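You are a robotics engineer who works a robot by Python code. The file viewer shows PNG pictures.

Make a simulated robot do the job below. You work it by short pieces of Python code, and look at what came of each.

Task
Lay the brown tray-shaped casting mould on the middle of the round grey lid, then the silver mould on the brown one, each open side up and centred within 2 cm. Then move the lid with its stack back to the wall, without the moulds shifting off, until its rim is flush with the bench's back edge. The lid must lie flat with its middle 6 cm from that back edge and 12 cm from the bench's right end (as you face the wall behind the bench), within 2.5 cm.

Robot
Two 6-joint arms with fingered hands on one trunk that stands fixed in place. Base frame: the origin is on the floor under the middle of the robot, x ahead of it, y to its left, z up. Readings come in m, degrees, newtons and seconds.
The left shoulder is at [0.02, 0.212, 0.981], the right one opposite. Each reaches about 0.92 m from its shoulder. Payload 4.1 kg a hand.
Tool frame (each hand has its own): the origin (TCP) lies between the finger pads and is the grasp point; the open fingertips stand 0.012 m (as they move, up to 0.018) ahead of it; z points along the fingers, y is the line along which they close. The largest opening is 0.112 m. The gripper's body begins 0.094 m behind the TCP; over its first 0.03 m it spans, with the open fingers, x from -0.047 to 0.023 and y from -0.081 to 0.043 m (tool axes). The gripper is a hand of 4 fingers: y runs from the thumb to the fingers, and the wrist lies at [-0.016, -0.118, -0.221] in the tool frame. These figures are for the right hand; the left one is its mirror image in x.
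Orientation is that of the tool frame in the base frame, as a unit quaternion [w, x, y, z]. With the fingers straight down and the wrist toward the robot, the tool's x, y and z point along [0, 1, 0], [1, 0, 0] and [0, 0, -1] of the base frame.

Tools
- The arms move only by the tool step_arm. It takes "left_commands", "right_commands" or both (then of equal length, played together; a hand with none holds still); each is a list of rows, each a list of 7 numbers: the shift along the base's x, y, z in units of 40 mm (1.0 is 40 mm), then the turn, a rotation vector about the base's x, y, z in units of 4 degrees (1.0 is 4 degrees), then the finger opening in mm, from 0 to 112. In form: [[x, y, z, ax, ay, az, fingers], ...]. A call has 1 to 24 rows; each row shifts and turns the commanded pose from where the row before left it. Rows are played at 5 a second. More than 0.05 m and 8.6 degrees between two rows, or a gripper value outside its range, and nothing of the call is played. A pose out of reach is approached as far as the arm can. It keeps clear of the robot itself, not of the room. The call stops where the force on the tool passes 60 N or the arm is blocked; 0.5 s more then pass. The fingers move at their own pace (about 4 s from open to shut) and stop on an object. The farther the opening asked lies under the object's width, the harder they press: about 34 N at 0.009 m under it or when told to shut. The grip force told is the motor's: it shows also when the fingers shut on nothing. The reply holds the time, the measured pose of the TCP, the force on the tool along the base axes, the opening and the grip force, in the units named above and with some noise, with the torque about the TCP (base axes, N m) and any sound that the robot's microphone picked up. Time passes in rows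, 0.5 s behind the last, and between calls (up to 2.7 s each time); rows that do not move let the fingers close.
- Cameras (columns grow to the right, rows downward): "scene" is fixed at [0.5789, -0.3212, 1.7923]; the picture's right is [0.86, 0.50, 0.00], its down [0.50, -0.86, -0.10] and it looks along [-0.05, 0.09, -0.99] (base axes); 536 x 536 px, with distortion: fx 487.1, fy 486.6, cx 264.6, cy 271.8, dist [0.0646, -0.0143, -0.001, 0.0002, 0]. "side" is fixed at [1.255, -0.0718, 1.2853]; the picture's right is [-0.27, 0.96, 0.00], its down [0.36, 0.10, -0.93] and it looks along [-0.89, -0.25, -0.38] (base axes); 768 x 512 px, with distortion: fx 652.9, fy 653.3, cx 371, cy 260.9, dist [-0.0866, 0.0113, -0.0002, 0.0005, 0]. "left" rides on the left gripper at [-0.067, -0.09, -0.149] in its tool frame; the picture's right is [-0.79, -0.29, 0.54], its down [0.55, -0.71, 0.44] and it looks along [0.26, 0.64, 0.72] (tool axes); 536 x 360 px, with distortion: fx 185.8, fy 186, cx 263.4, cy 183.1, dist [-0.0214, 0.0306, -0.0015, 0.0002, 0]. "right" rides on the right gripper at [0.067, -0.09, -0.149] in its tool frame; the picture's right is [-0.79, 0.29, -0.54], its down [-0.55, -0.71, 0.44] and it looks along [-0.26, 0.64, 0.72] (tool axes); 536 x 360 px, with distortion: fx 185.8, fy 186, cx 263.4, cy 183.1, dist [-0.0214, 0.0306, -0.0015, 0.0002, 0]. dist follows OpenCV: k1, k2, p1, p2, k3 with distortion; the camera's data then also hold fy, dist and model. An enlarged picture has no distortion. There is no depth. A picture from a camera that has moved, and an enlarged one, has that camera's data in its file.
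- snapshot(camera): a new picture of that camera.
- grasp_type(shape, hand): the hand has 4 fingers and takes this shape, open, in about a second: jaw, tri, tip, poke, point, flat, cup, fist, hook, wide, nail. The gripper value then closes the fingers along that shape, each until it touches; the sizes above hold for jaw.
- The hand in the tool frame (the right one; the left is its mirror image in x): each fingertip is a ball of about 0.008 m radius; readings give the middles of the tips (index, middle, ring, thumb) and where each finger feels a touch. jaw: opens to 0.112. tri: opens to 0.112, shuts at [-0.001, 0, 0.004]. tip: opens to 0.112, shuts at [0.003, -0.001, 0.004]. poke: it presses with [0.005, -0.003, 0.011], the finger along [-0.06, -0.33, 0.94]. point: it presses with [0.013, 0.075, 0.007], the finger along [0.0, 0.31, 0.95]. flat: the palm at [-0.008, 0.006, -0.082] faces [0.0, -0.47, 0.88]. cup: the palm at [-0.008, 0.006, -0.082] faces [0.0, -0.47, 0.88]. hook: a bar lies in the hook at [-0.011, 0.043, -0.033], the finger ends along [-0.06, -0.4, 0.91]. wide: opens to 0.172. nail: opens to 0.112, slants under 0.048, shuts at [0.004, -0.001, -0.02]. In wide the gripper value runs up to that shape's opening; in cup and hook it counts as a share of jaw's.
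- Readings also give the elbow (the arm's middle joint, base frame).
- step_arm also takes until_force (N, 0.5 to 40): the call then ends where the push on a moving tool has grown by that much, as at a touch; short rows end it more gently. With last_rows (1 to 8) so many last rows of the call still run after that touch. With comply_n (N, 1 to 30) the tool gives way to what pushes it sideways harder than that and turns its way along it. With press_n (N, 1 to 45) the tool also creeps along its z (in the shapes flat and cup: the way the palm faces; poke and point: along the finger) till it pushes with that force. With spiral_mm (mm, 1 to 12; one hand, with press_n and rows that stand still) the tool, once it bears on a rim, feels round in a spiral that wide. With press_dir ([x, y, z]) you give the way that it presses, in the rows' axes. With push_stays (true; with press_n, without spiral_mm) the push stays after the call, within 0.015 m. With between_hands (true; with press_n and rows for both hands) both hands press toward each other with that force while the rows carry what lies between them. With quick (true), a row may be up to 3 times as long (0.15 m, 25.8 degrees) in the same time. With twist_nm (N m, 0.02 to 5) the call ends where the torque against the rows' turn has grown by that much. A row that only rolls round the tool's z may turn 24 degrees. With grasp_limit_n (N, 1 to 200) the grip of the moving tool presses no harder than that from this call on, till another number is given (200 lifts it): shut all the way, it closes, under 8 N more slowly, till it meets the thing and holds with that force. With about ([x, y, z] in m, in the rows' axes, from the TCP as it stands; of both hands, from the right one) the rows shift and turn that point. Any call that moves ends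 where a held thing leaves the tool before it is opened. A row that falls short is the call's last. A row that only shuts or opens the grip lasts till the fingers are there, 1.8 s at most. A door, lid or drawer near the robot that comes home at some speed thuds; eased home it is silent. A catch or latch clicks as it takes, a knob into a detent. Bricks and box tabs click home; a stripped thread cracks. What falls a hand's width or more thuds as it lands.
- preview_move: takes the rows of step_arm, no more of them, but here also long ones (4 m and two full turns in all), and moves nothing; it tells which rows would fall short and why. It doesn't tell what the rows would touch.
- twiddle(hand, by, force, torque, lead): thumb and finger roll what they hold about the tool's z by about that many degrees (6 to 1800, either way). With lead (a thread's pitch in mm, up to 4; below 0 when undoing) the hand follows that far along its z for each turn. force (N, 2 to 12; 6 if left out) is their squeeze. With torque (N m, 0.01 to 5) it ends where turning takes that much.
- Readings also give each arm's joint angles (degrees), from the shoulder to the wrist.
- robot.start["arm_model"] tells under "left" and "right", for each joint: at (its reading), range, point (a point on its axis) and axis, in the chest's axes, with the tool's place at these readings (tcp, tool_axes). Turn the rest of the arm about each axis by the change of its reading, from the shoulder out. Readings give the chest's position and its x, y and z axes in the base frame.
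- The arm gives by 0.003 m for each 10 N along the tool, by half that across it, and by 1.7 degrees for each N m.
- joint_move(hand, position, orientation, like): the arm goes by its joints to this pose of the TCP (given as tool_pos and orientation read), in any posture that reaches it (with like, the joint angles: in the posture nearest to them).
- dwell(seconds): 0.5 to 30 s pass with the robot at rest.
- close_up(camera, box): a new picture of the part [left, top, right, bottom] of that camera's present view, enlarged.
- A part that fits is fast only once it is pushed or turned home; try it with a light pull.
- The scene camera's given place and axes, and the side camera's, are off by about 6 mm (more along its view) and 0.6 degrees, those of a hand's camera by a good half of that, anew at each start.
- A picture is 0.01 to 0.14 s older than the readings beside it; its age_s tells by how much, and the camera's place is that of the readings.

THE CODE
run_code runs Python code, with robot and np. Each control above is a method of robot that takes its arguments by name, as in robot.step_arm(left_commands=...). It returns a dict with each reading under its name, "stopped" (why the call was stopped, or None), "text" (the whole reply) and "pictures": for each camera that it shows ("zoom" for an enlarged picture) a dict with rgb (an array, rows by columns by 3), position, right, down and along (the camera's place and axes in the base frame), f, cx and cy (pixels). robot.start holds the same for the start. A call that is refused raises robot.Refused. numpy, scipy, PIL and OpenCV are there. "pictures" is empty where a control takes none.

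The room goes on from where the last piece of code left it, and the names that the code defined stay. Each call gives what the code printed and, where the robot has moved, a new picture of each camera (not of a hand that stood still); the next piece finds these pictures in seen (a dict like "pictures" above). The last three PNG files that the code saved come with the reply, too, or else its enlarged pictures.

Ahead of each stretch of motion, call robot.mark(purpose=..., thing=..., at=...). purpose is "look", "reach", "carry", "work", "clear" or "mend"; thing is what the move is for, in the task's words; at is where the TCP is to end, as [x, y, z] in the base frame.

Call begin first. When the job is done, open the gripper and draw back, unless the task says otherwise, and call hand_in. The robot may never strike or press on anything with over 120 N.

Request:
begin()

```text
The code runs in /workdir/runs/start0.
t: 0.0
left_tool_pos: [0.4551, -0.089, 1.1759]
left_orientation: [0.0, 0.856, 0.517, 0.0]
left_contact_force: [0.4, 0.4, 1.0]
left_ft_torque: [-0.02, -0.03, 0.04]
left_gripper_width: 0.1118
left_finger_force: 0.0
left_shape: jaw
left_fingertips: [[-0.012, 0.0633, 0.0043], [0.0104, 0.0645, 0.0041], [0.0333, 0.0643, -0.0002], [0.0, -0.0639, 0.0021]]
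left_joint angles: [-53.0, 27.1, 0.0, 76.8, -30.1, 59.6, 31.2]
left_elbow: [0.1419, 0.1685, 1.3327]
right_tool_pos: [0.4035, -0.4587, 1.0892]
right_orientation: [0.001, 0.856, 0.517, -0.001]
right_contact_force: [-0.7, -0.8, 0.6]
right_ft_torque: [0.01, -0.02, 0.01]
right_gripper_width: 0.1121
right_finger_force: 0.2
right_shape: jaw
right_fingertips: [[0.0125, 0.063, 0.0034], [-0.011, 0.0639, 0.0038], [-0.0344, 0.0633, -0.0001], [-0.0002, -0.0642, 0.002]]
right_joint angles: [7.6, -7.3, 0.0, 111.9, -43.7, 42.0, 38.6]
right_elbow: [0.0096, -0.3381, 1.3303]
chest position: [0.0013, -0.0004, 0.9813]
chest axes: [[1.0, 0.0, 0.0], [0.0, 1.0, 0.0], [0.0, 0.0, 1.0]]
at 0 s; pictures: scene, right, left, side
```

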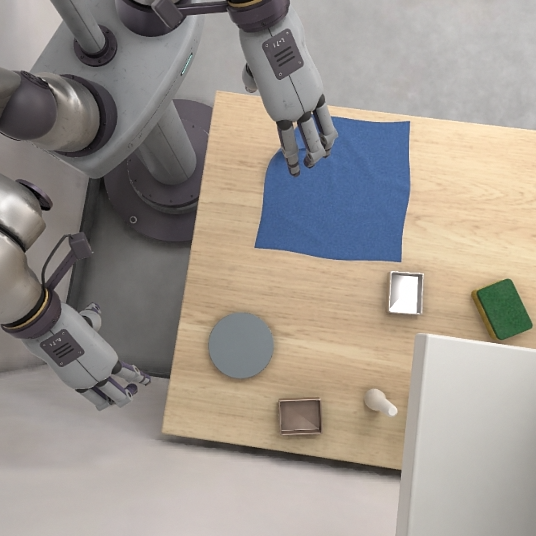

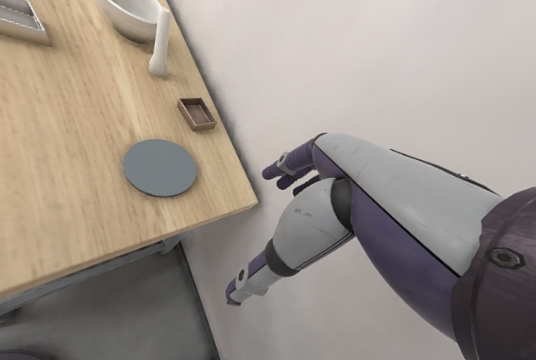

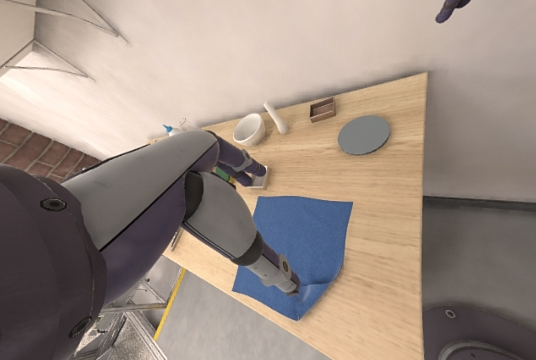

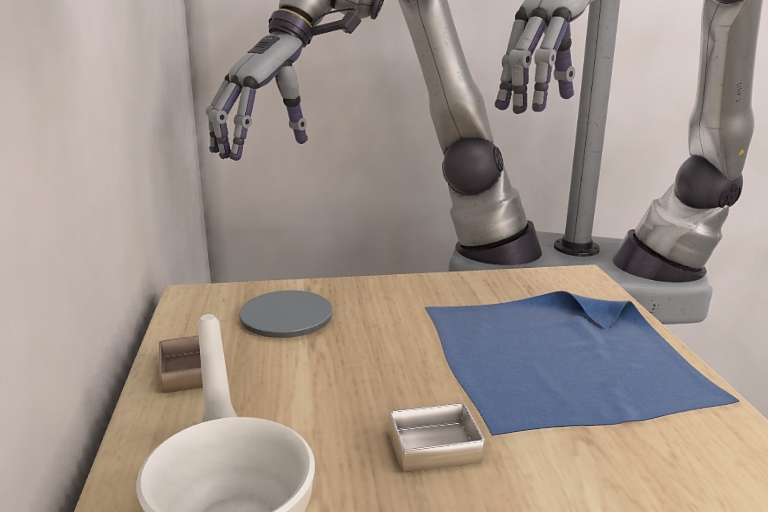

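```python
import numpy as np, cv2, json
from PIL import Image
print(robot.start.keys())
for k,v in robot.start['pictures'].items():
    print(k,{a:(b if a!='rgb' else b.shape) for a,b in v.items()})
print(robot.start['arm_model'])
Z={}
def zoom(name,cam,box):
    r=robot.close_up(camera=cam,box=box)
    p=r['pictures']['zoom']; Z[name]=p
    Image.fromarray(p['rgb']).save(name+'.png')
    print(name,{a:(b if a!='rgb' else b.shape) for a,b in p.items()})
    return p
zoom('s_lid','scene',[150,290,330,470]);
zoom('s_brown','scene',[255,372,345,462]);
zoom('s_silver','scene',[360,248,450,338]);
```

```text
dict_keys(['stopped', 'text', 't', 'left_tool_pos', 'left_orientation', 'left_contact_force', 'left_ft_torque', 'left_gripper_width', 'left_finger_force', 'left_shape', 'left_fingertips', 'left_joint angles', 'left_elbow', 'right_tool_pos', 'right_orientation', 'right_contact_force', 'right_ft_torque', 'right_gripper_width', 'right_finger_force', 'right_shape', 'right_fingertips', 'right_joint angles', 'right_elbow', 'chest position', 'chest axes', 'pictures', 'arm_model'])
scene {'position': array([ 0.5789, -0.3212,  1.7923]), 'right': array([0.8636, 0.5042, 0.    ]), 'down': array([ 0.5016, -0.8591, -0.1014]), 'along': array([-0.0511,  0.0875, -0.9948]), 'f': 487.1, 'cx': 264.6, 'cy': 271.8, 'fy': 486.6, 'dist': array([ 0.0646, -0.0143, -0.001 ,  0.0002,  0.    ]), 'model': 'radial', 'age_s': 0.084, 'rgb': (536, 536, 3)}
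right {'position': array([ 0.3557, -0.3587,  1.2373]), 'right': array([-0.1152, -0.835 ,  0.5381]), 'down': array([-0.8861, -0.1584, -0.4357]), 'along': array([ 0.4491, -0.5269, -0.7215]), 'f': 185.8, 'cx': 263.4, 'cy': 183.1, 'fy': 186.0, 'dist': array([-0.0214,  0.0306, -0.0015,  0.0002,  0.    ]), 'model': 'radial', 'age_s': 0.093, 'rgb': (360, 536, 3)}
left {'position': array([ 0.344 , -0.1062,  1.3265]), 'right': array([-0.6219, -0.5684, -0.5387]), 'down': array([-0.3718,  0.8197, -0.4357]), 'along': array([ 0.6892, -0.0707, -0.7211]), 'f': 185.8, 'cx': 263.4, 'cy': 183.1, 'fy': 186.0, 'dist': array([-0.0214,  0.0306, -0.0015,  0.0002,  0.    ]), 'model': 'radial', 'age_s': 0.072, 'rgb': (360, 536, 3)}
side {'position': array([ 1.255 , -0.0718,  1.2853]), 'right': array([-0.2695,  0.963 ,  0.    ]), 'down': array([ 0.3625,  0.1014, -0.9264]), 'along': array([-0.8922, -0.2497, -0.3764]), 'f': 652.9, 'cx': 371.0, 'cy': 260.9, 'fy': 653.3, 'dist': array([-0.0866,  0.0113, -0.0002,  0.0005,  0.    ]), 'model': 'radial', 'age_s': 0.075, 'rgb': (512, 768, 3)}
{'left': {'at': [-53.04, 27.05, 0.0, 76.81, -30.06, 59.62, 31.15], 'range': [[-129.0, 129.0], [-84.0, 118.0], [0.0, 0.0], [2.0, 147.0], [-164.0, 164.0], [-115.0, 115.0], [-172.0, 172.0]], 'point': [[0.02, 0.1566, -0.1514], [0.02, 0.2119, 0.0], [0.0505, 0.2079, 0.1073], [0.1412, 0.1686, 0.3511], [0.1989, 0.1013, 0.3903], [0.3582, -0.0182, 0.4176], [0.3955, -0.0378, 0.3617]], 'axis': [[0.0, 0.3429, 0.9394], [0.799, 0.5648, -0.2062], [0.0, 0.0, 0.0], [0.799, 0.5648, -0.2062], [-0.5838, 0.8109, -0.0409], [0.7637, 0.5655, 0.3112], [-0.533, 0.2804, 0.7984]], 'slides': [False, False, False, False, False, False, False], 'tcp': [0.4552, -0.0879, 0.1963], 'tool_axes': [[0.4652, 0.8852, -0.0004], [0.8852, -0.4652, 0.0005], [0.0003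, -0.0005, -1.0]]}, 'right': {'at': [7.57, -7.33, 0.0, 111.87, -43.74, 41.95, 38.58], 'range': [[-129.0, 129.0], [-84.0, 118.0], [0.0, 0.0], [2.0, 147.0], [-164.0, 164.0], [-115.0, 115.0], [-172.0, 172.0]], 'point': [[0.02, -0.1566, -0.1514], [0.02, -0.2119, 0.0], [0.0059, -0.2481, 0.1047], [0.0086, -0.3387, 0.3517], [0.1039, -0.3549, 0.3592], [0.2919, -0.4191, 0.3293], [0.3292, -0.4387, 0.2734]], 'axis': [[0.0, 0.3429, -0.9394], [0.1317, 0.9312, 0.3399], [0.0, 0.0, 0.0], [0.1317, 0.9312, 0.3399], [0.9596, -0.0337, -0.2795], [-0.0769, 0.9237, -0.3753], [0.5326, -0.2802, -0.7987]], 'slides': [False, False, False, False, False, False, False], 'tcp': [0.4042, -0.4595, 0.1079], 'tool_axes': [[0.4656, 0.885, 0.0], [0.885, -0.4656, -0.0001], [-0.0001, 0.0, -1.0]]}}
s_lid {'position': array([ 0.5789, -0.3212,  1.7923]), 'right': array([0.8636, 0.5042, 0.    ]), 'down': array([ 0.5016, -0.8591, -0.1014]), 'along': array([-0.0511,  0.0875, -0.9948]), 'f': 1453.7, 'cx': 340.9, 'cy': -52.7, 'age_s': 0.084, 'rgb': (536, 536, 3)}
s_brown {'position': array([ 0.5789, -0.3212,  1.7923]), 'right': array([0.8636, 0.5042, 0.    ]), 'down': array([ 0.5016, -0.8591, -0.1014]), 'along': array([-0.0511,  0.0875, -0.9948]), 'f': 2912.7, 'cx': 57.2, 'cy': -595.6, 'age_s': 0.084, 'rgb': (536, 536, 3)}
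s_silver {'position': array([ 0.5789, -0.3212,  1.7923]), 'right': array([0.8636, 0.5042, 0.    ]), 'down': array([ 0.5016, -0.8591, -0.1014]), 'along': array([-0.0511,  0.0875, -0.9948]), 'f': 2907.5, 'cx': -564.3, 'cy': 141.6, 'age_s': 0.084, 'rgb': (536, 536, 3)}
at 0 s; pictures: s_lid.png, s_brown.png, s_silver.png
```

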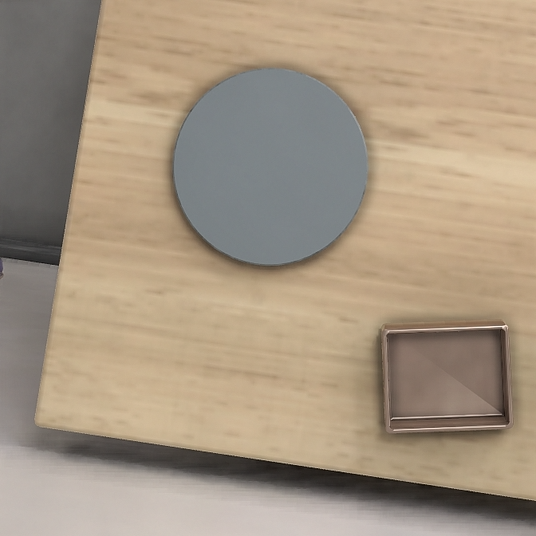

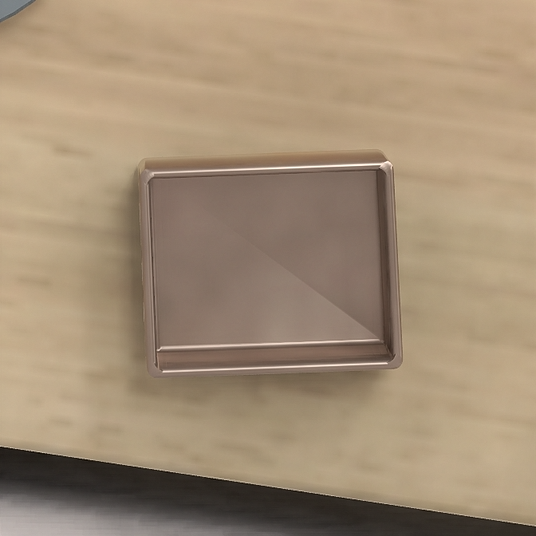

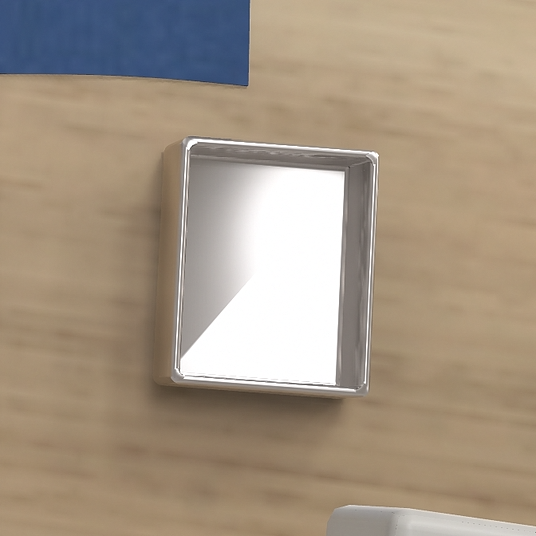

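```python
zoom('d_lid','side',[140,250,350,390]);
zoom('d_brown','side',[130,315,250,405]);
zoom('d_silver','side',[370,390,505,480]);
```

```text
d_lid {'position': array([ 1.255 , -0.0718,  1.2853]), 'right': array([-0.2695,  0.963 ,  0.    ]), 'down': array([ 0.3625,  0.1014, -0.9264]), 'along': array([-0.8922, -0.2497, -0.3764]), 'f': 2349.0, 'cx': 843.6, 'cy': 40.1, 'age_s': 0.075, 'rgb': (512, 768, 3)}
d_brown {'position': array([ 1.255 , -0.0718,  1.2853]), 'right': array([-0.2695,  0.963 ,  0.    ]), 'down': array([ 0.3625,  0.1014, -0.9264]), 'along': array([-0.8922, -0.2497, -0.3764]), 'f': 3622.8, 'cx': 1401.1, 'cy': -301.1, 'age_s': 0.075, 'rgb': (512, 768, 3)}
d_silver {'position': array([ 1.255 , -0.0718,  1.2853]), 'right': array([-0.2695,  0.963 ,  0.    ]), 'down': array([ 0.3625,  0.1014, -0.9264]), 'along': array([-0.8922, -0.2497, -0.3764]), 'f': 3615.9, 'cx': 10.9, 'cy': -717.4, 'age_s': 0.075, 'rgb': (512, 768, 3)}
at 0 s; pictures: d_lid.png, d_brown.png, d_silver.png
```

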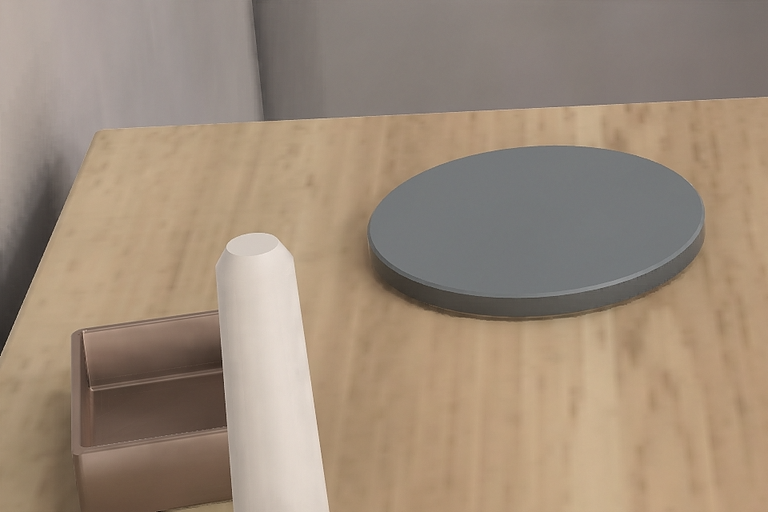

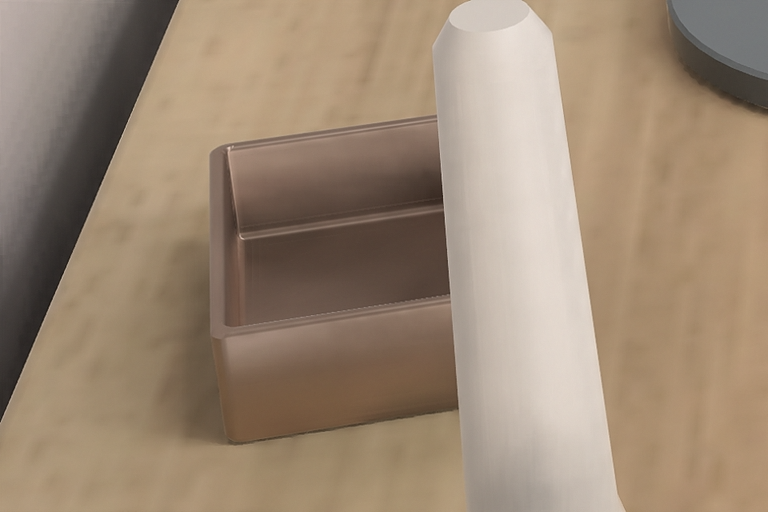

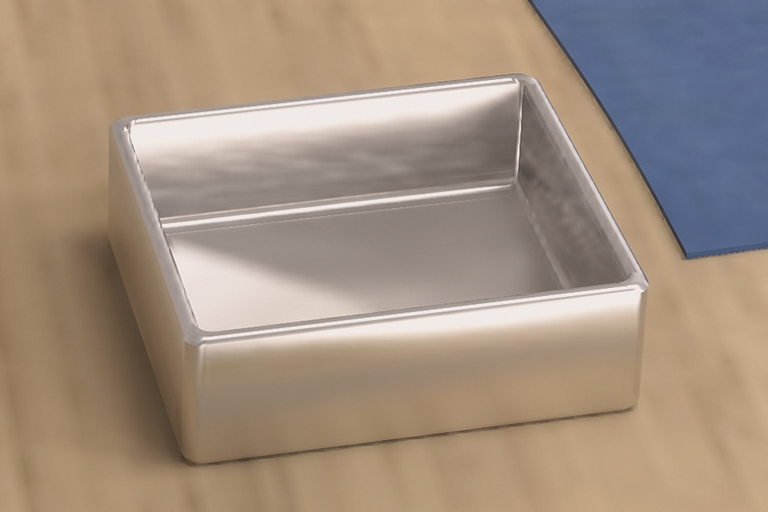

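```python
np.set_printoptions(precision=4,suppress=True,linewidth=160)
P0=robot.start['pictures']
def ray(p,uv):
    K=np.array([[p['f'],0,p['cx']],[0,p.get('fy',p['f']),p['cy']],[0,0,1.]])
    d=p.get('dist',None)
    d=np.zeros(5) if d is None else np.array(d,float)
    xy=cv2.undistortPointsIter(np.array([[uv]],float),K,d,None,None,(3,100,1e-9))[0,0]
    v=xy[0]*np.array(p['right'])+xy[1]*np.array(p['down'])+np.array(p['along'])
    return np.array(p['position'],float),v/np.linalg.norm(v)
def onz(p,uv,z):
    o,v=ray(p,uv); return o+v*(z-o[2])/v[2]
def proj(p,X):
    X=np.atleast_2d(X)-p['position']
    c=np.stack([X@p['right'],X@p['down'],X@p['along']],1)
    K=np.array([[p['f'],0,p['cx']],[0,p.get('fy',p['f']),p['cy']],[0,0,1.]])
    d=p.get('dist',None); d=np.zeros(5) if d is None else np.array(d,float)
    return cv2.projectPoints(c,np.zeros(3),np.zeros(3),K,d)[0][:,0]
def tri(*obs):
    A=np.zeros((3,3));b=np.zeros(3);rs=[]
    for p,uv in obs:
        o,v=ray(p,uv);M=np.eye(3)-np.outer(v,v);A+=M;b+=M@o;rs.append((o,M))
    X=np.linalg.solve(A,b)
    return X,[round(float(np.linalg.norm(M@(X-o))),4) for o,M in rs]
print('bench corner',tri((Z['s_lid'],(35,425)),(Z['d_lid'],(97,129))))
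print('bench corner r,l',tri((P0['right'],(258,203)),(P0['left'],(428,71))))
print('bench corner all',tri((P0['right'],(258,203)),(P0['left'],(428,71)),(Z['s_lid'],(35,425)),(Z['d_lid'],(97,129))))
print('bench front corner',tri((P0['scene'],(216,91)),(P0['side'],(598,265))))
# silver rim
for a,b in [((184,137),(531,72)),((379,152),(650,284)),((368,395),(188,343)),((171,383),(110,120))]:
    print('silver',tri((Z['s_silver'],a),(Z['d_silver'],b)))
for a,b in [((148,377),(209,148)),((403,367),(211,338))]:
    print('brown',tri((Z['s_brown'],a),(Z['d_brown'],b)))
print('lid',tri((Z['s_lid'],(270.5,167)),(Z['d_lid'],(537,219))))
print('pestle top',tri((P0['scene'],(392,411)),(Z['d_lid'],(252,244))))
zoom('r_a','right',[100,80,280,220]); zoom('l_a','left',[290,60,440,170]); zoom('s_pestle','scene',[340,320,536,516]);
```

```text
bench corner (array([ 0.5206, -0.582 ,  0.9042]), [0.0009, 0.0009])
bench corner r,l (array([ 0.5079, -0.5784,  0.9066]), [0.0012, 0.0012])
bench corner all (array([ 0.5143, -0.5855,  0.8987]), [0.0039, 0.003, 0.0061, 0.0029])
bench front corner (array([0.2806, 0.0118, 0.905 ]), [0.005, 0.005])
silver (array([ 0.7269, -0.1289,  0.926 ]), [0.0019, 0.0019])
silver (array([ 0.7795, -0.1031,  0.926 ]), [0.0022, 0.0022])
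silver (array([ 0.8114, -0.1692,  0.9251]), [0.0014, 0.0014])
silver (array([ 0.759 , -0.1952,  0.9254]), [0.0019, 0.0019])
brown (array([ 0.6999, -0.4764,  0.9259]), [0.0006, 0.0006])
brown (array([ 0.7621, -0.4366,  0.9257]), [0.0004, 0.0004])
lid (array([ 0.5638, -0.3788,  0.9127]), [0.0006, 0.0006])
pestle top (array([ 0.8135, -0.3405,  1.031 ]), [0.0004, 0.0004])
r_a {'position': array([ 0.3557, -0.3587,  1.2373]), 'right': array([-0.1152, -0.835 ,  0.5381]), 'down': array([-0.8861, -0.1584, -0.4357]), 'along': array([ 0.4491, -0.5269, -0.7215]), 'f': 473.6, 'cx': 454.7, 'cy': 262.8, 'age_s': 0.093, 'rgb': (357, 536, 3)}
l_a {'position': array([ 0.344 , -0.1062,  1.3265]), 'right': array([-0.6219, -0.5684, -0.5387]), 'down': array([-0.3718,  0.8197, -0.4357]), 'along': array([ 0.6892, -0.0707, -0.7211]), 'f': 602.2, 'cx': -59.8, 'cy': 398.5, 'age_s': 0.072, 'rgb': (357, 536, 3)}
s_pestle {'position': array([ 0.5789, -0.3212,  1.7923]), 'right': array([0.8636, 0.5042, 0.    ]), 'down': array([ 0.5016, -0.8591, -0.1014]), 'along': array([-0.0511,  0.0875, -0.9948]), 'f': 1350.4, 'cx': -204.3, 'cy': -131.9, 'age_s': 0.084, 'rgb': (536, 536, 3)}
at 0 s; pictures: r_a.png, l_a.png, s_pestle.png
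```

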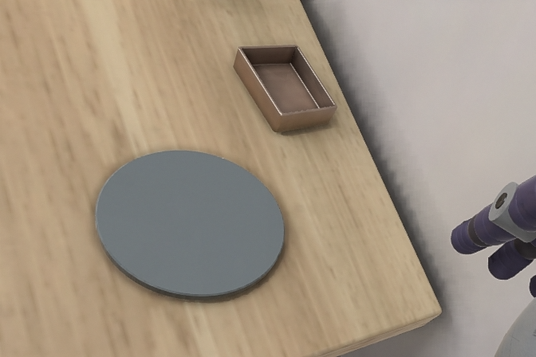

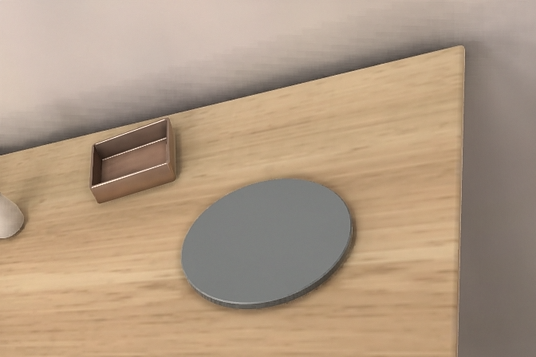

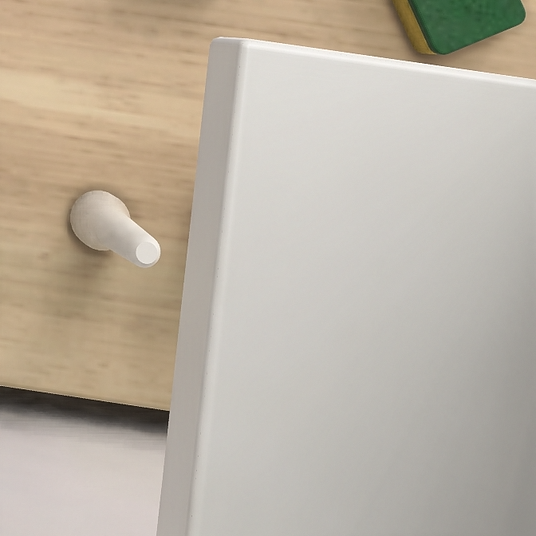

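```python
zoom('l_b','left',[0,0,270,180]); zoom('r_b','right',[0,0,240,160]);
Image.fromarray(P0['scene']['rgb']).resize((1072,1072),Image.LANCZOS).save('scene0.png')
```

```text
l_b {'position': array([ 0.344 , -0.1062,  1.3265]), 'right': array([-0.6219, -0.5684, -0.5387]), 'down': array([-0.3718,  0.8197, -0.4357]), 'along': array([ 0.6892, -0.0707, -0.7211]), 'f': 372.2, 'cx': 510.5, 'cy': 362.2, 'age_s': 0.072, 'rgb': (357, 536, 3)}
r_b {'position': array([ 0.3557, -0.3587,  1.2373]), 'right': array([-0.1152, -0.835 ,  0.5381]), 'down': array([-0.8861, -0.1584, -0.4357]), 'along': array([ 0.4491, -0.5269, -0.7215]), 'f': 416.4, 'cx': 572.3, 'cy': 404.9, 'age_s': 0.093, 'rgb': (357, 536, 3)}
at 0 s; pictures: l_b.png, r_b.png, scene0.png
```

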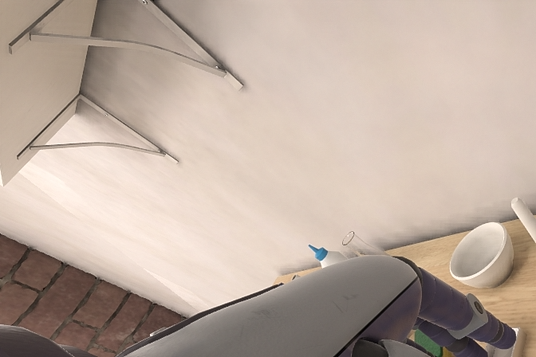

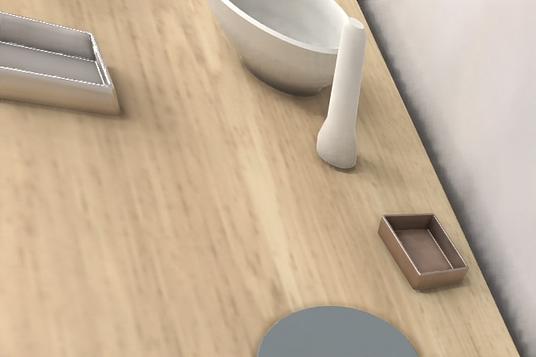

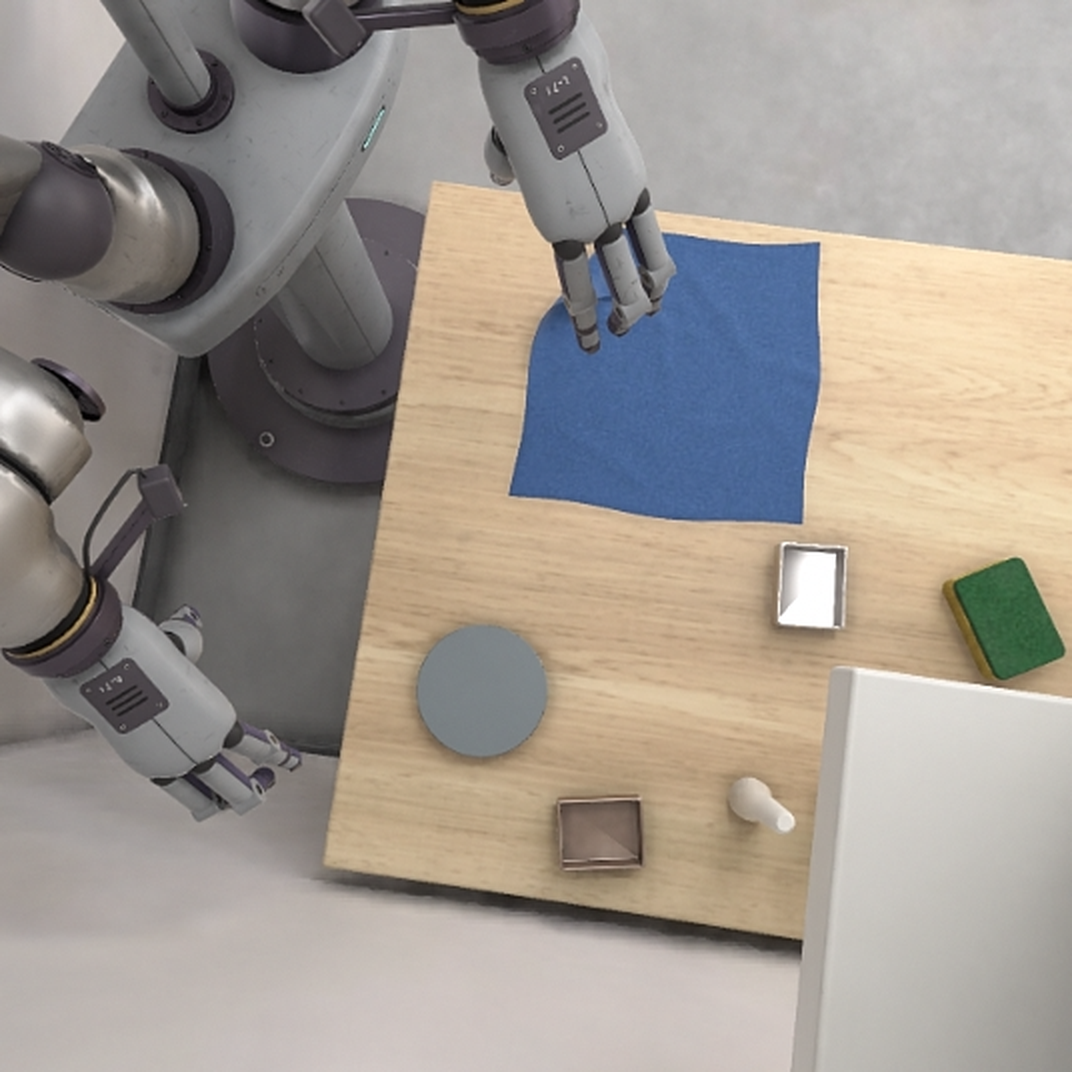

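```python
zoom('r_brown','right',[160,90,232,138]); zoom('l_brown','left',[287,86,359,134]); zoom('r_silver','right',[0,0,90,60]);
```

```text
r_brown {'position': array([ 0.3557, -0.3587,  1.2373]), 'right': array([-0.1152, -0.835 ,  0.5381]), 'down': array([-0.8861, -0.1584, -0.4357]), 'along': array([ 0.4491, -0.5269, -0.7215]), 'f': 1378.3, 'cx': 769.3, 'cy': 691.0, 'age_s': 0.093, 'rgb': (357, 536, 3)}
l_brown {'position': array([ 0.344 , -0.1062,  1.3265]), 'right': array([-0.6219, -0.5684, -0.5387]), 'down': array([-0.3718,  0.8197, -0.4357]), 'along': array([ 0.6892, -0.0707, -0.7211]), 'f': 1378.3, 'cx': -175.0, 'cy': 720.9, 'age_s': 0.072, 'rgb': (357, 536, 3)}
r_silver {'position': array([ 0.3557, -0.3587,  1.2373]), 'right': array([-0.1152, -0.835 ,  0.5381]), 'down': array([-0.8861, -0.1584, -0.4357]), 'along': array([ 0.4491, -0.5269, -0.7215]), 'f': 1088.8, 'cx': 1461.1, 'cy': 1016.7, 'age_s': 0.093, 'rgb': (357, 536, 3)}
at 0 s; pictures: r_brown.png, l_brown.png, r_silver.png
```

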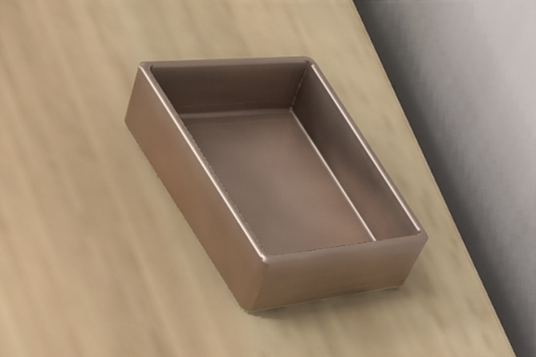

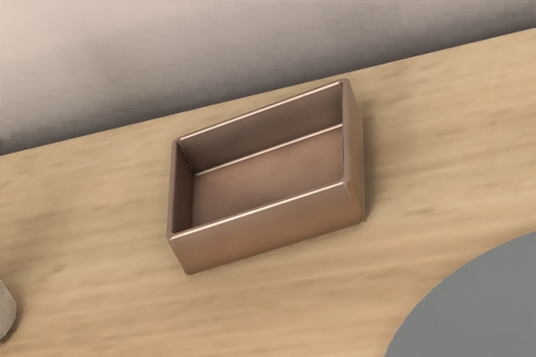

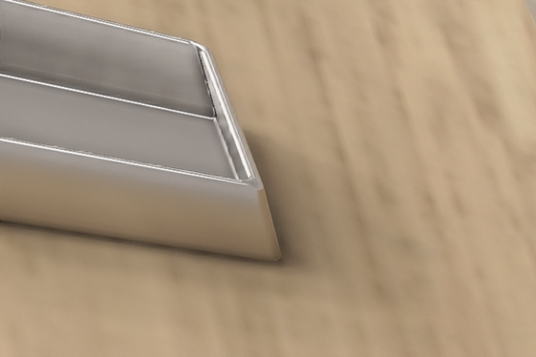

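```python
zoom('r_lid','right',[110,132,215,202]); zoom('l_lid','left',[325,108,405,162]); zoom('r_corner','right',[215,175,287,223]);
```

```text
r_lid {'position': array([ 0.3557, -0.3587,  1.2373]), 'right': array([-0.1152, -0.835 ,  0.5381]), 'down': array([-0.8861, -0.1584, -0.4357]), 'along': array([ 0.4491, -0.5269, -0.7215]), 'f': 945.5, 'cx': 782.1, 'cy': 260.2, 'age_s': 0.093, 'rgb': (357, 536, 3)}
l_lid {'position': array([ 0.344 , -0.1062,  1.3265]), 'right': array([-0.6219, -0.5684, -0.5387]), 'down': array([-0.3718,  0.8197, -0.4357]), 'along': array([ 0.6892, -0.0707, -0.7211]), 'f': 1225.1, 'cx': -403.1, 'cy': 495.4, 'age_s': 0.072, 'rgb': (357, 536, 3)}
r_corner {'position': array([ 0.3557, -0.3587,  1.2373]), 'right': array([-0.1152, -0.835 ,  0.5381]), 'down': array([-0.8861, -0.1584, -0.4357]), 'along': array([ 0.4491, -0.5269, -0.7215]), 'f': 1380.0, 'cx': 360.2, 'cy': 59.8, 'age_s': 0.093, 'rgb': (357, 536, 3)}
at 0 s; pictures: r_lid.png, l_lid.png, r_corner.png
```

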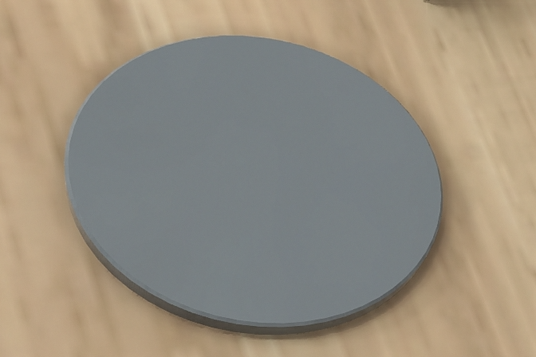

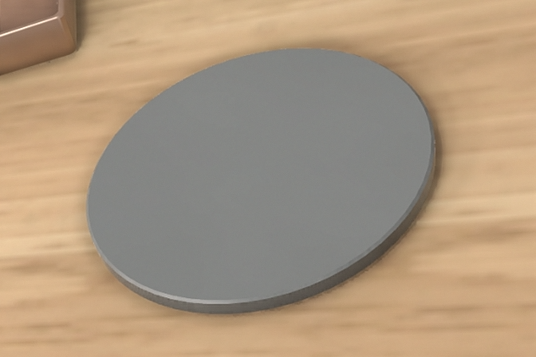

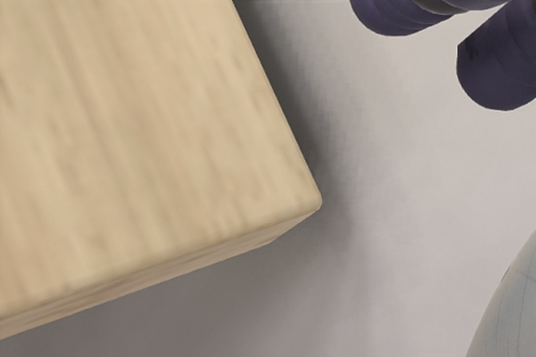

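```python
zoom('l_corner','left',[385,50,457,98]); zoom('l_cloth','left',[240,145,365,228]); zoom('d_rhand','side',[180,75,330,175]);
```

```text
l_corner {'position': array([ 0.344 , -0.1062,  1.3265]), 'right': array([-0.6219, -0.5684, -0.5387]), 'down': array([-0.3718,  0.8197, -0.4357]), 'along': array([ 0.6892, -0.0707, -0.7211]), 'f': 1363.9, 'cx': -869.5, 'cy': 965.4, 'age_s': 0.072, 'rgb': (357, 536, 3)}
l_cloth {'position': array([ 0.344 , -0.1062,  1.3265]), 'right': array([-0.6219, -0.5684, -0.5387]), 'down': array([-0.3718,  0.8197, -0.4357]), 'along': array([ 0.6892, -0.0707, -0.7211]), 'f': 793.5, 'cx': 100.2, 'cy': 163.6, 'age_s': 0.072, 'rgb': (357, 536, 3)}
d_rhand {'position': array([ 1.255 , -0.0718,  1.2853]), 'right': array([-0.2695,  0.963 ,  0.    ]), 'down': array([ 0.3625,  0.1014, -0.9264]), 'along': array([-0.8922, -0.2497, -0.3764]), 'f': 3257.8, 'cx': 970.2, 'cy': 940.9, 'age_s': 0.075, 'rgb': (512, 768, 3)}
at 0 s; pictures: l_corner.png, l_cloth.png, d_rhand.png
```

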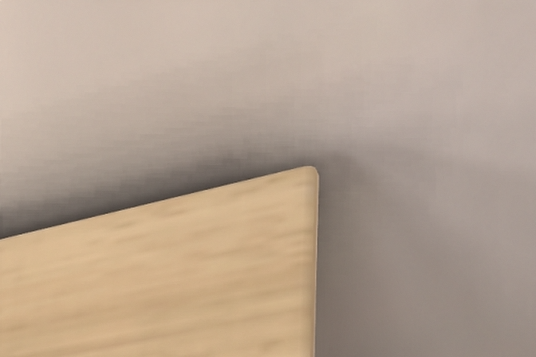

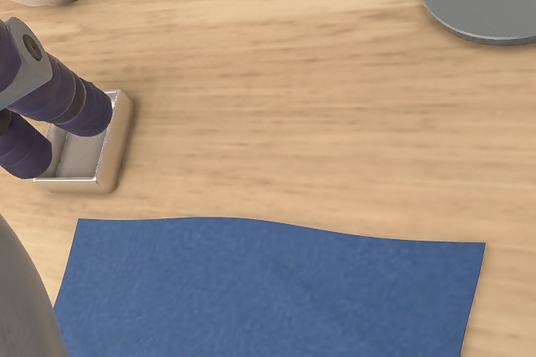

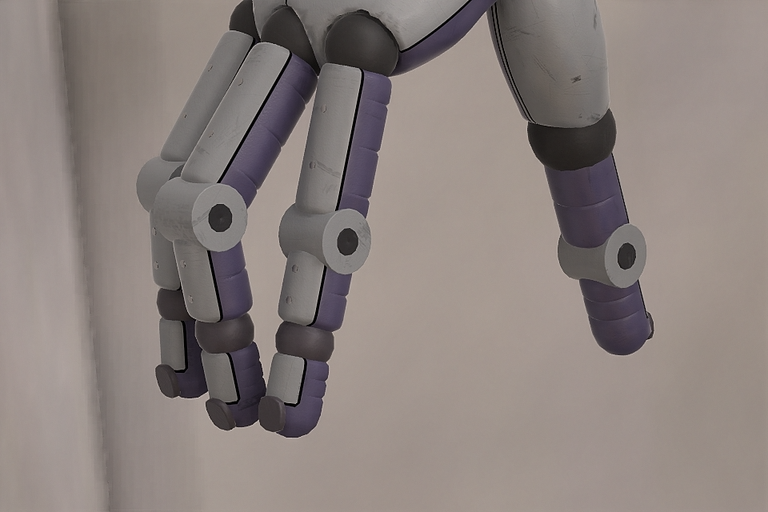

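```python
from scipy.spatial.transform import Rotation as Rot
from scipy.optimize import least_squares
def Rq(q): return Rot.from_quat([q[1],q[2],q[3],q[0]]).as_matrix()
def tips(r,h): return np.array(r[h+'_tool_pos'])+np.array(r[h+'_fingertips'])@Rq(r[h+'_orientation']).T
S=robot.start
print(proj(Z['d_rhand'],tips(S,'right')))
zoom('d_lhand','side',[470,35,620,135]); print(proj(Z['d_lhand'],tips(S,'left')))
zoom('s_rhand','scene',[60,295,180,415]); print(proj(Z['s_rhand'],tips(S,'right')))
zoom('s_lhand','scene',[230,60,350,180]); print(proj(Z['s_lhand'],tips(S,'left')))
print(proj(Z['r_corner'],tips(S,'right')),proj(Z['l_cloth'],tips(S,'left')))
```

```text
[[314.6223 413.5218]
 [260.8216 401.9719]
 [212.1542 374.7422]
 [638.6001 332.4459]]
d_lhand {'position': array([ 1.255 , -0.0718,  1.2853]), 'right': array([-0.2695,  0.963 ,  0.    ]), 'down': array([ 0.3625,  0.1014, -0.9264]), 'along': array([-0.8922, -0.2497, -0.3764]), 'f': 3197.7, 'cx': -483.2, 'cy': 1131.2, 'age_s': 0.075, 'rgb': (512, 768, 3)}
[[163.6634 372.6892]
 [247.0008 383.2299]
 [341.1457 374.5996]
 [484.0829 311.2327]]
s_rhand {'position': array([ 0.5789, -0.3212,  1.7923]), 'right': array([0.8636, 0.5042, 0.    ]), 'down': array([ 0.5016, -0.8591, -0.1014]), 'along': array([-0.0511,  0.0875, -0.9948]), 'f': 2187.4, 'cx': 911.2, 'cy': -103.8, 'age_s': 0.084, 'rgb': (536, 536, 3)}
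[[354.638  363.1502]
 [292.506  405.3575]
 [223.873  445.4044]
 [118.8482  44.0656]]
s_lhand {'position': array([ 0.5789, -0.3212,  1.7923]), 'right': array([0.8636, 0.5042, 0.    ]), 'down': array([ 0.5016, -0.8591, -0.1014]), 'along': array([-0.0511,  0.0875, -0.9948]), 'f': 2184.5, 'cx': 154.7, 'cy': 942.4, 'age_s': 0.084, 'rgb': (536, 536, 3)}
[[269.4391 466.8123]
 [336.411  430.5211]
 [403.6404 384.552 ]
 [ 74.7821  89.4629]]
[[389.1848 -16.3423]
 [501.7287  61.704 ]
 [622.8246 131.3261]
 [154.6801 886.4904]] [[ 86.0337 123.5875]
 [ 23.9128 163.9676]
 [-44.4921 201.0331]
 [219.2246 629.2545]]
at 0 s; pictures: d_lhand.png, s_rhand.png, s_lhand.png
```

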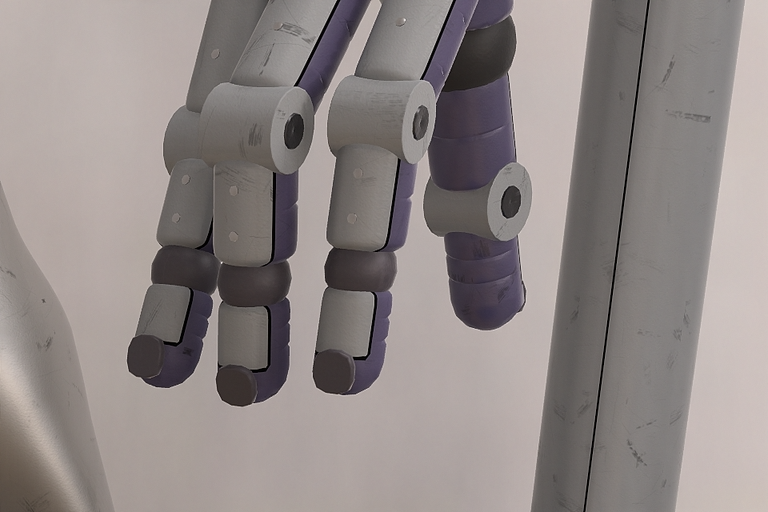

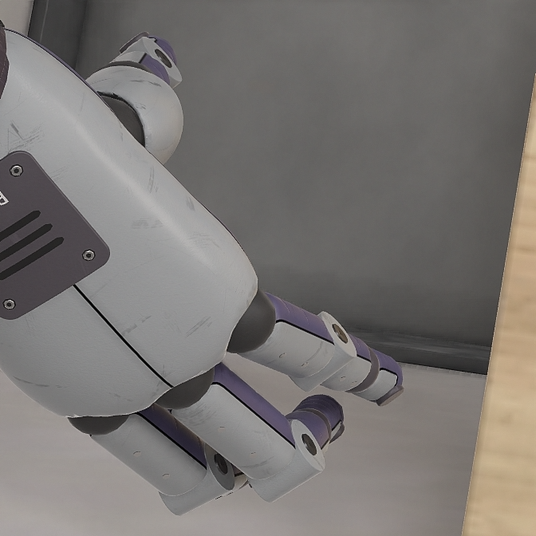

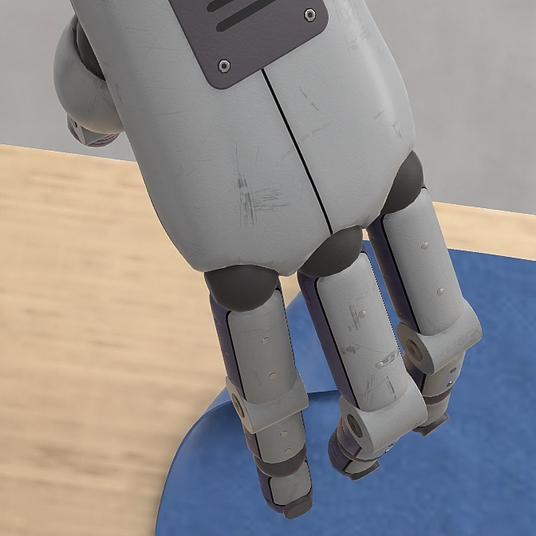

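```python
CAM={'s':0,'d':1,'r':2,'l':3}
Z['s_0']=P0['scene'];Z['d_0']=P0['side'];Z['r_0']=P0['right'];Z['l_0']=P0['left']
def corr(p,c):
    # c: shift and rotation vector in the camera's own axes
    A=np.stack([p['right'],p['down'],p['along']],1)
    U,_,Vt=np.linalg.svd(A);A=U@Vt
    q=dict(p);B=A@Rot.from_rotvec(c[3:]).as_matrix()
    q['position']=np.array(p['position'])+A@c[:3];q['right'],q['down'],q['along']=B.T
    return q
def boxpt(b,sx,sy,z):
    c,s=np.cos(b[2]),np.sin(b[2]);x,y=sx*b[3]/2,sy*b[4]/2
    return np.array([b[0]+c*x-s*y,b[1]+s*x+c*y,z])
TR,TL=tips(S,'right'),tips(S,'left')
tipobs=[('d_rhand',TR[0],(293,409)),('d_rhand',TR[1],(237,401)),('d_rhand',TR[2],(185,371)),('d_rhand',TR[3],(619,327)),
('d_lhand',TL[0],(167,355)),('d_lhand',TL[1],(252,371)),('d_lhand',TL[2],(349,361)),('d_lhand',TL[3],(484,298)),
('s_rhand',TR[0],(379,378)),('s_rhand',TR[1],(320,418)),('s_rhand',TR[3],(150,60)),('s_lhand',TL[0],(287,487)),('s_lhand',TL[1],(355,452)),('s_lhand',TL[3],(95,120)),
('r_corner',TR[1],(502,65)),('r_corner',TR[0],(395,-10)),('l_cloth',TL[0],(86,111)),('l_cloth',TL[1],(24,153))]
# brown: long axis x at ~32 deg
brownobs=[('s_brown',(-1,-1),(148,377)),('s_brown',(1,-1),(403,367)),('s_brown',(1,1),(393,161)),('s_brown',(-1,1),(140,171)),
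('d_brown',(-1,-1),(209,148)),('d_brown',(1,-1),(211,338)),
('r_brown',(1,1),(138,62)),('r_brown',(1,-1),(310,57)),('r_brown',(-1,-1),(429,236)),('r_brown',(-1,1),(264,264)),
('l_brown',(1,1),(167,240)),('l_brown',(1,-1),(173,139)),('l_brown',(-1,-1),(348,78)),('l_brown',(-1,1),(350,181))]
silverobs=[('s_silver',(1,1),(184,137)),('s_silver',(1,-1),(379,152)),('s_silver',(-1,-1),(368,395)),('s_silver',(-1,1),(171,383)),
('d_silver',(1,1),(531,72)),('d_silver',(1,-1),(650,284)),('d_silver',(-1,-1),(188,343)),('d_silver',(-1,1),(110,120)),
('r_silver',(-1,-1),(205,44)),('r_silver',(-1,1),(262,189)),('l_cloth',(1,1),(101,181)),('l_cloth',(1,-1),(33,181)),('l_cloth',(-1,1),(121,90))]
lidobs={'s_lid':[(174,167),(270,68),(367,167),(272,265)],'d_lid':[(369,232),(553,145),(705,211),(520,297),(440,161),(660,169),(420,281),(640,274)],
'r_lid':[(66,165),(232,35),(441,195),(275,327),(120,63),(370,79),(130,280),(390,289)],'l_lid':[(87,210),(305,48),(435,145),(215,303),(160,99),(400,79),(370,252),(125,280)]}
freeobs=[[('s_0',(254.7,247.3)),('d_0',(425.5,307.5)),('l_cloth',(486,242))],[('s_silver',(248,85)),('d_silver',(686,256)),('l_cloth',(79,219))],
[('s_pestle',(147,252)),('d_lid',(252,244)),('r_b',(354,21))]]
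backedge=[('s_lid',(100,436)),('s_lid',(535,499)),('s_brown',(0,446)),('s_brown',(535,526)),('s_pestle',(165,410)),('d_brown',(178,0)),('d_brown',(0,421)),('d_0',(76,511)),('r_brown',(353,0)),('r_brown',(514,356)),('r_corner',(233,0)),('r_b',(358,0)),('l_brown',(0,155)),('l_brown',(535,27)),('l_corner',(0,239))]
rightedge=[('s_lid',(102,0)),('s_lid',(58,265)),('s_0',(216,91)),('d_lid',(767,97)),('d_lid',(263,120)),('d_0',(598,265)),('l_corner',(315,356)),('l_0',(422,359))]
def res(x,show=False):
    C=x[:24].reshape(4,6); zt,bx,by,ba=x[24:28]; br=x[28:34]; si=x[34:40]; li=x[40:44]; fr=x[44:].reshape(-1,3)
    cache={}
    def cam(n):
        if n not in cache: cache[n]=corr(Z[n],C[CAM[n[0]]])
        return cache[n]
    def pr(n,X,uv):
        p=cam(n); return (proj(p,X)[0]-uv)/p['f']*((X-p['position'])@p['along'])
    R={}
    R['prior']=np.concatenate([C[i]/(np.array([.0035,.0035,.006,.006,.006,.006])*(1 if i<2 else .6)) for i in range(4)])
    R['tip']=np.concatenate([pr(n,X,uv)/.0012 for n,X,uv in tipobs])
    R['br']=np.concatenate([pr(n,boxpt(br,*s,zt+br[5]),uv)/.0007 for n,s,uv in brownobs]+[pr(n,boxpt(br,*s,zt),uv)/.001 for n,s,uv in [('d_brown',(1,-1),(227,446)),('r_brown',(-1,1),(248,314)),('l_brown',(1,1),(186,276)),('l_brown',(-1,1),(365,221))]])
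    R['si']=np.concatenate([pr(n,boxpt(si,*s,zt+si[5]),uv)/.0007 for n,s,uv in silverobs]+[pr(n,boxpt(si,*s,zt),uv)/.001 for n,s,uv in [('d_silver',(-1,-1),(185,466)),('d_silver',(1,-1),(639,408)),('r_silver',(-1,1),(283,262))]])
    R['li']=np.array([(np.linalg.norm(onz(cam(n),uv,zt+li[3])[:2]-li[:2])-li[2])/.0007 for n in lidobs for uv in lidobs[n]]+[(np.linalg.norm(onz(cam('d_lid'),(520,319),zt)[:2]-li[:2])-li[2])/.002])
    R['fr']=np.concatenate([pr(n,fr[i],uv)/.0008 for i,o in enumerate(freeobs) for n,uv in o])
    u=np.array([np.cos(ba),np.sin(ba)]);v=np.array([-u[1],u[0]])
    R['be']=np.array([(onz(cam(n),uv,zt)[:2]-[bx,by])@v/.001 for n,uv in backedge])
    R['re']=np.array([(onz(cam(n),uv,zt)[:2]-[bx,by])@u/.0015 for n,uv in rightedge])
    if show:
        for k in R: print(k,np.round(R[k],1))
    return np.concatenate(list(R.values()))
x0=np.concatenate([np.zeros(24),[.9,.515,-.585,.38],[.715,-.43,.56,.074,.06,.025],[.77,-.15,2.03,.074,.06,.025],[.564,-.379,.06,.01],[.5,-.2,.9,.72,-.11,.9,.81,-.34,1.03]])
sol=least_squares(res,x0,x_scale=.01,loss='soft_l1');X=sol.x;res(X,True)
CC=X[:24].reshape(4,6);print(CC);print('bench',X[24:28],np.degrees(X[27]));print('brown',X[28:34],np.degrees(X[30]));print('silver',X[34:40],np.degrees(X[36]));print('lid',X[40:44]);print(X[44:].reshape(-1,3))
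cov=np.linalg.inv(sol.jac.T@sol.jac);print(np.sqrt(np.diag(cov))[24:44])
```

```text
prior [-0.3 -0.5 -0.8  0.9 -1.3  0.3 -0.6 -0.4  2.3 -0.2  0.9  0.4 -0.1 -0.5 -0.3 -1.4 -0.3 -0.6 -0.   0.9 -1.7 -1.6 -0.3 -0.8]
tip [-0.3 -0.1 -0.  -0.9  0.5 -0.3  0.5 -0.2 -0.3  1.1 -0.2  0.1 -0.3  0.2  0.9  0.2  0.3 -0.2 -0.4  0.4 -0.9  0.2  0.4  0.2 -0.  -0.1 -0.1 -1.3  0.3 -0.6 -0.3
 -0.9  0.4  0.6  0.8 -0. ]
br [ 0.5 -0.  -0.3  0.1 -0.5  0.7  0.4  0.6  0.1  0.   0.  -0.  -0.2 -0.2  0.2 -0.6  0.1  1.4  0.5 -0.3  0.1  0.2 -0.   1.   0.2 -0.6  0.1  0.2 -0.1  0.  -1.1
 -0.   0.2  0.6  0.2  0.8]
si [-0.6  0.2 -0.4 -0.2  0.2  0.5  0.1 -0.6 -0.2 -0.1 -0.1  0.6  0.3  0.2 -0.5 -0.2  0.4  0.  -0.3 -0.  -4.3 -0.3  0.1  0.3  0.  -0.4  0.2 -0.   0.2 -0.2 -0.6
  0.3]
li [-0.7 -0.2 -0.6  0.5 -0.4  2.1  0.5  1.1  4.8 -3.6 -0.   0.1 -1.4 -0.2  0.4  0.4  0.5 -0.1 -0.2 -1.   0.3  0.4  0.2 -0.1 -3.  -1.   0.2  1.1 -0.9]
fr [-0.4  0.3 -0.7 -0.3 -0.7  1.6  0.1  0.3  0.1 -0.1  0.1  0.2  0.7 -0.1  0.7 -0.2  0.7  0.4]
be [-1.3  0.4 -0.7 -0.3  0.  -0.2  0.4  2.5  0.4  0.7 -0.5 -0.6 -0.1  0.1  0.2]
re [-0.3 -0.6 -0.4  0.4 -0.   0.6 -0.2  0.6]
[[-0.001  -0.0019 -0.0047  0.0051 -0.008   0.0017]
 [-0.002  -0.0016  0.0139 -0.001   0.0055  0.0024]
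 [-0.0003 -0.001  -0.0009 -0.0052 -0.0011 -0.0021]
 [-0.0001  0.0019 -0.0062 -0.0058 -0.0012 -0.0028]]
bench [ 0.9016  0.5082 -0.5821  0.3835] 21.97068529495662
brown [ 0.706  -0.4313  0.5667  0.0736  0.0582  0.0232] 32.472382427188876
silver [ 0.7606 -0.1493  2.0252  0.0735  0.0587  0.0231] 116.03390161341963
lid [ 0.5533 -0.3779  0.0587  0.0096]
[[ 0.4839 -0.2115  0.9034]
 [ 0.7315 -0.1     0.9024]
 [ 0.8065 -0.3392  1.0309]]
[0.0009 0.0012 0.001  0.0026 0.0009 0.0008 0.0051 0.0004 0.0005 0.0005 0.0011 0.0007 0.0053 0.0005 0.0005 0.0006 0.0008 0.0006 0.0002 0.0005]
at 0 s; pictures: none, as the robot has not moved
```

```python
ZT=X[24];CORNER=X[25:27].copy();BA=X[27];BR=X[28:34].copy();SI=X[34:40].copy();LI=X[40:44].copy()
U=np.array([np.cos(BA),np.sin(BA),0]);V=np.array([-U[1],U[0],0]);C3=np.array([*CORNER,0])
def uvz(P): P=np.array(P)-C3; return np.stack([P@U,P@V,P[...,2]],-1)
def cz(n): return corr(Z[n],CC[CAM[n[0]]])
zoom('s_wall','scene',[110,330,200,420]); zoom('r_wall','right',[120,230,300,350]); zoom('l_wall','left',[410,160,536,244])
print(uvz([LI[0],LI[1],0]),uvz([BR[0],BR[1],0]),uvz([SI[0],SI[1],0]),uvz(X[50:53]))
```

```text
s_wall {'position': array([ 0.5789, -0.3212,  1.7923]), 'right': array([0.8636, 0.5042, 0.    ]), 'down': array([ 0.5016, -0.8591, -0.1014]), 'along': array([-0.0511,  0.0875, -0.9948]), 'f': 2915.2, 'cx': 919.6, 'cy': -346.7, 'age_s': 0.084, 'rgb': (536, 536, 3)}
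r_wall {'position': array([ 0.3557, -0.3587,  1.2373]), 'right': array([-0.1152, -0.835 ,  0.5381]), 'down': array([-0.8861, -0.1584, -0.4357]), 'along': array([ 0.4491, -0.5269, -0.7215]), 'f': 551.9, 'cx': 426.5, 'cy': -139.0, 'age_s': 0.093, 'rgb': (357, 536, 3)}
l_wall {'position': array([ 0.344 , -0.1062,  1.3265]), 'right': array([-0.6219, -0.5684, -0.5387]), 'down': array([-0.3718,  0.8197, -0.4357]), 'along': array([ 0.6892, -0.0707, -0.7211]), 'f': 790.8, 'cx': -586.4, 'cy': 97.4, 'age_s': 0.072, 'rgb': (357, 536, 3)}
[0.1181 0.1725 0.    ] [0.2398 0.0658 0.    ] [0.396  0.3069 0.    ] [0.3675 0.1137 1.0309]
at 0 s; pictures: s_wall.png, r_wall.png, l_wall.png
```

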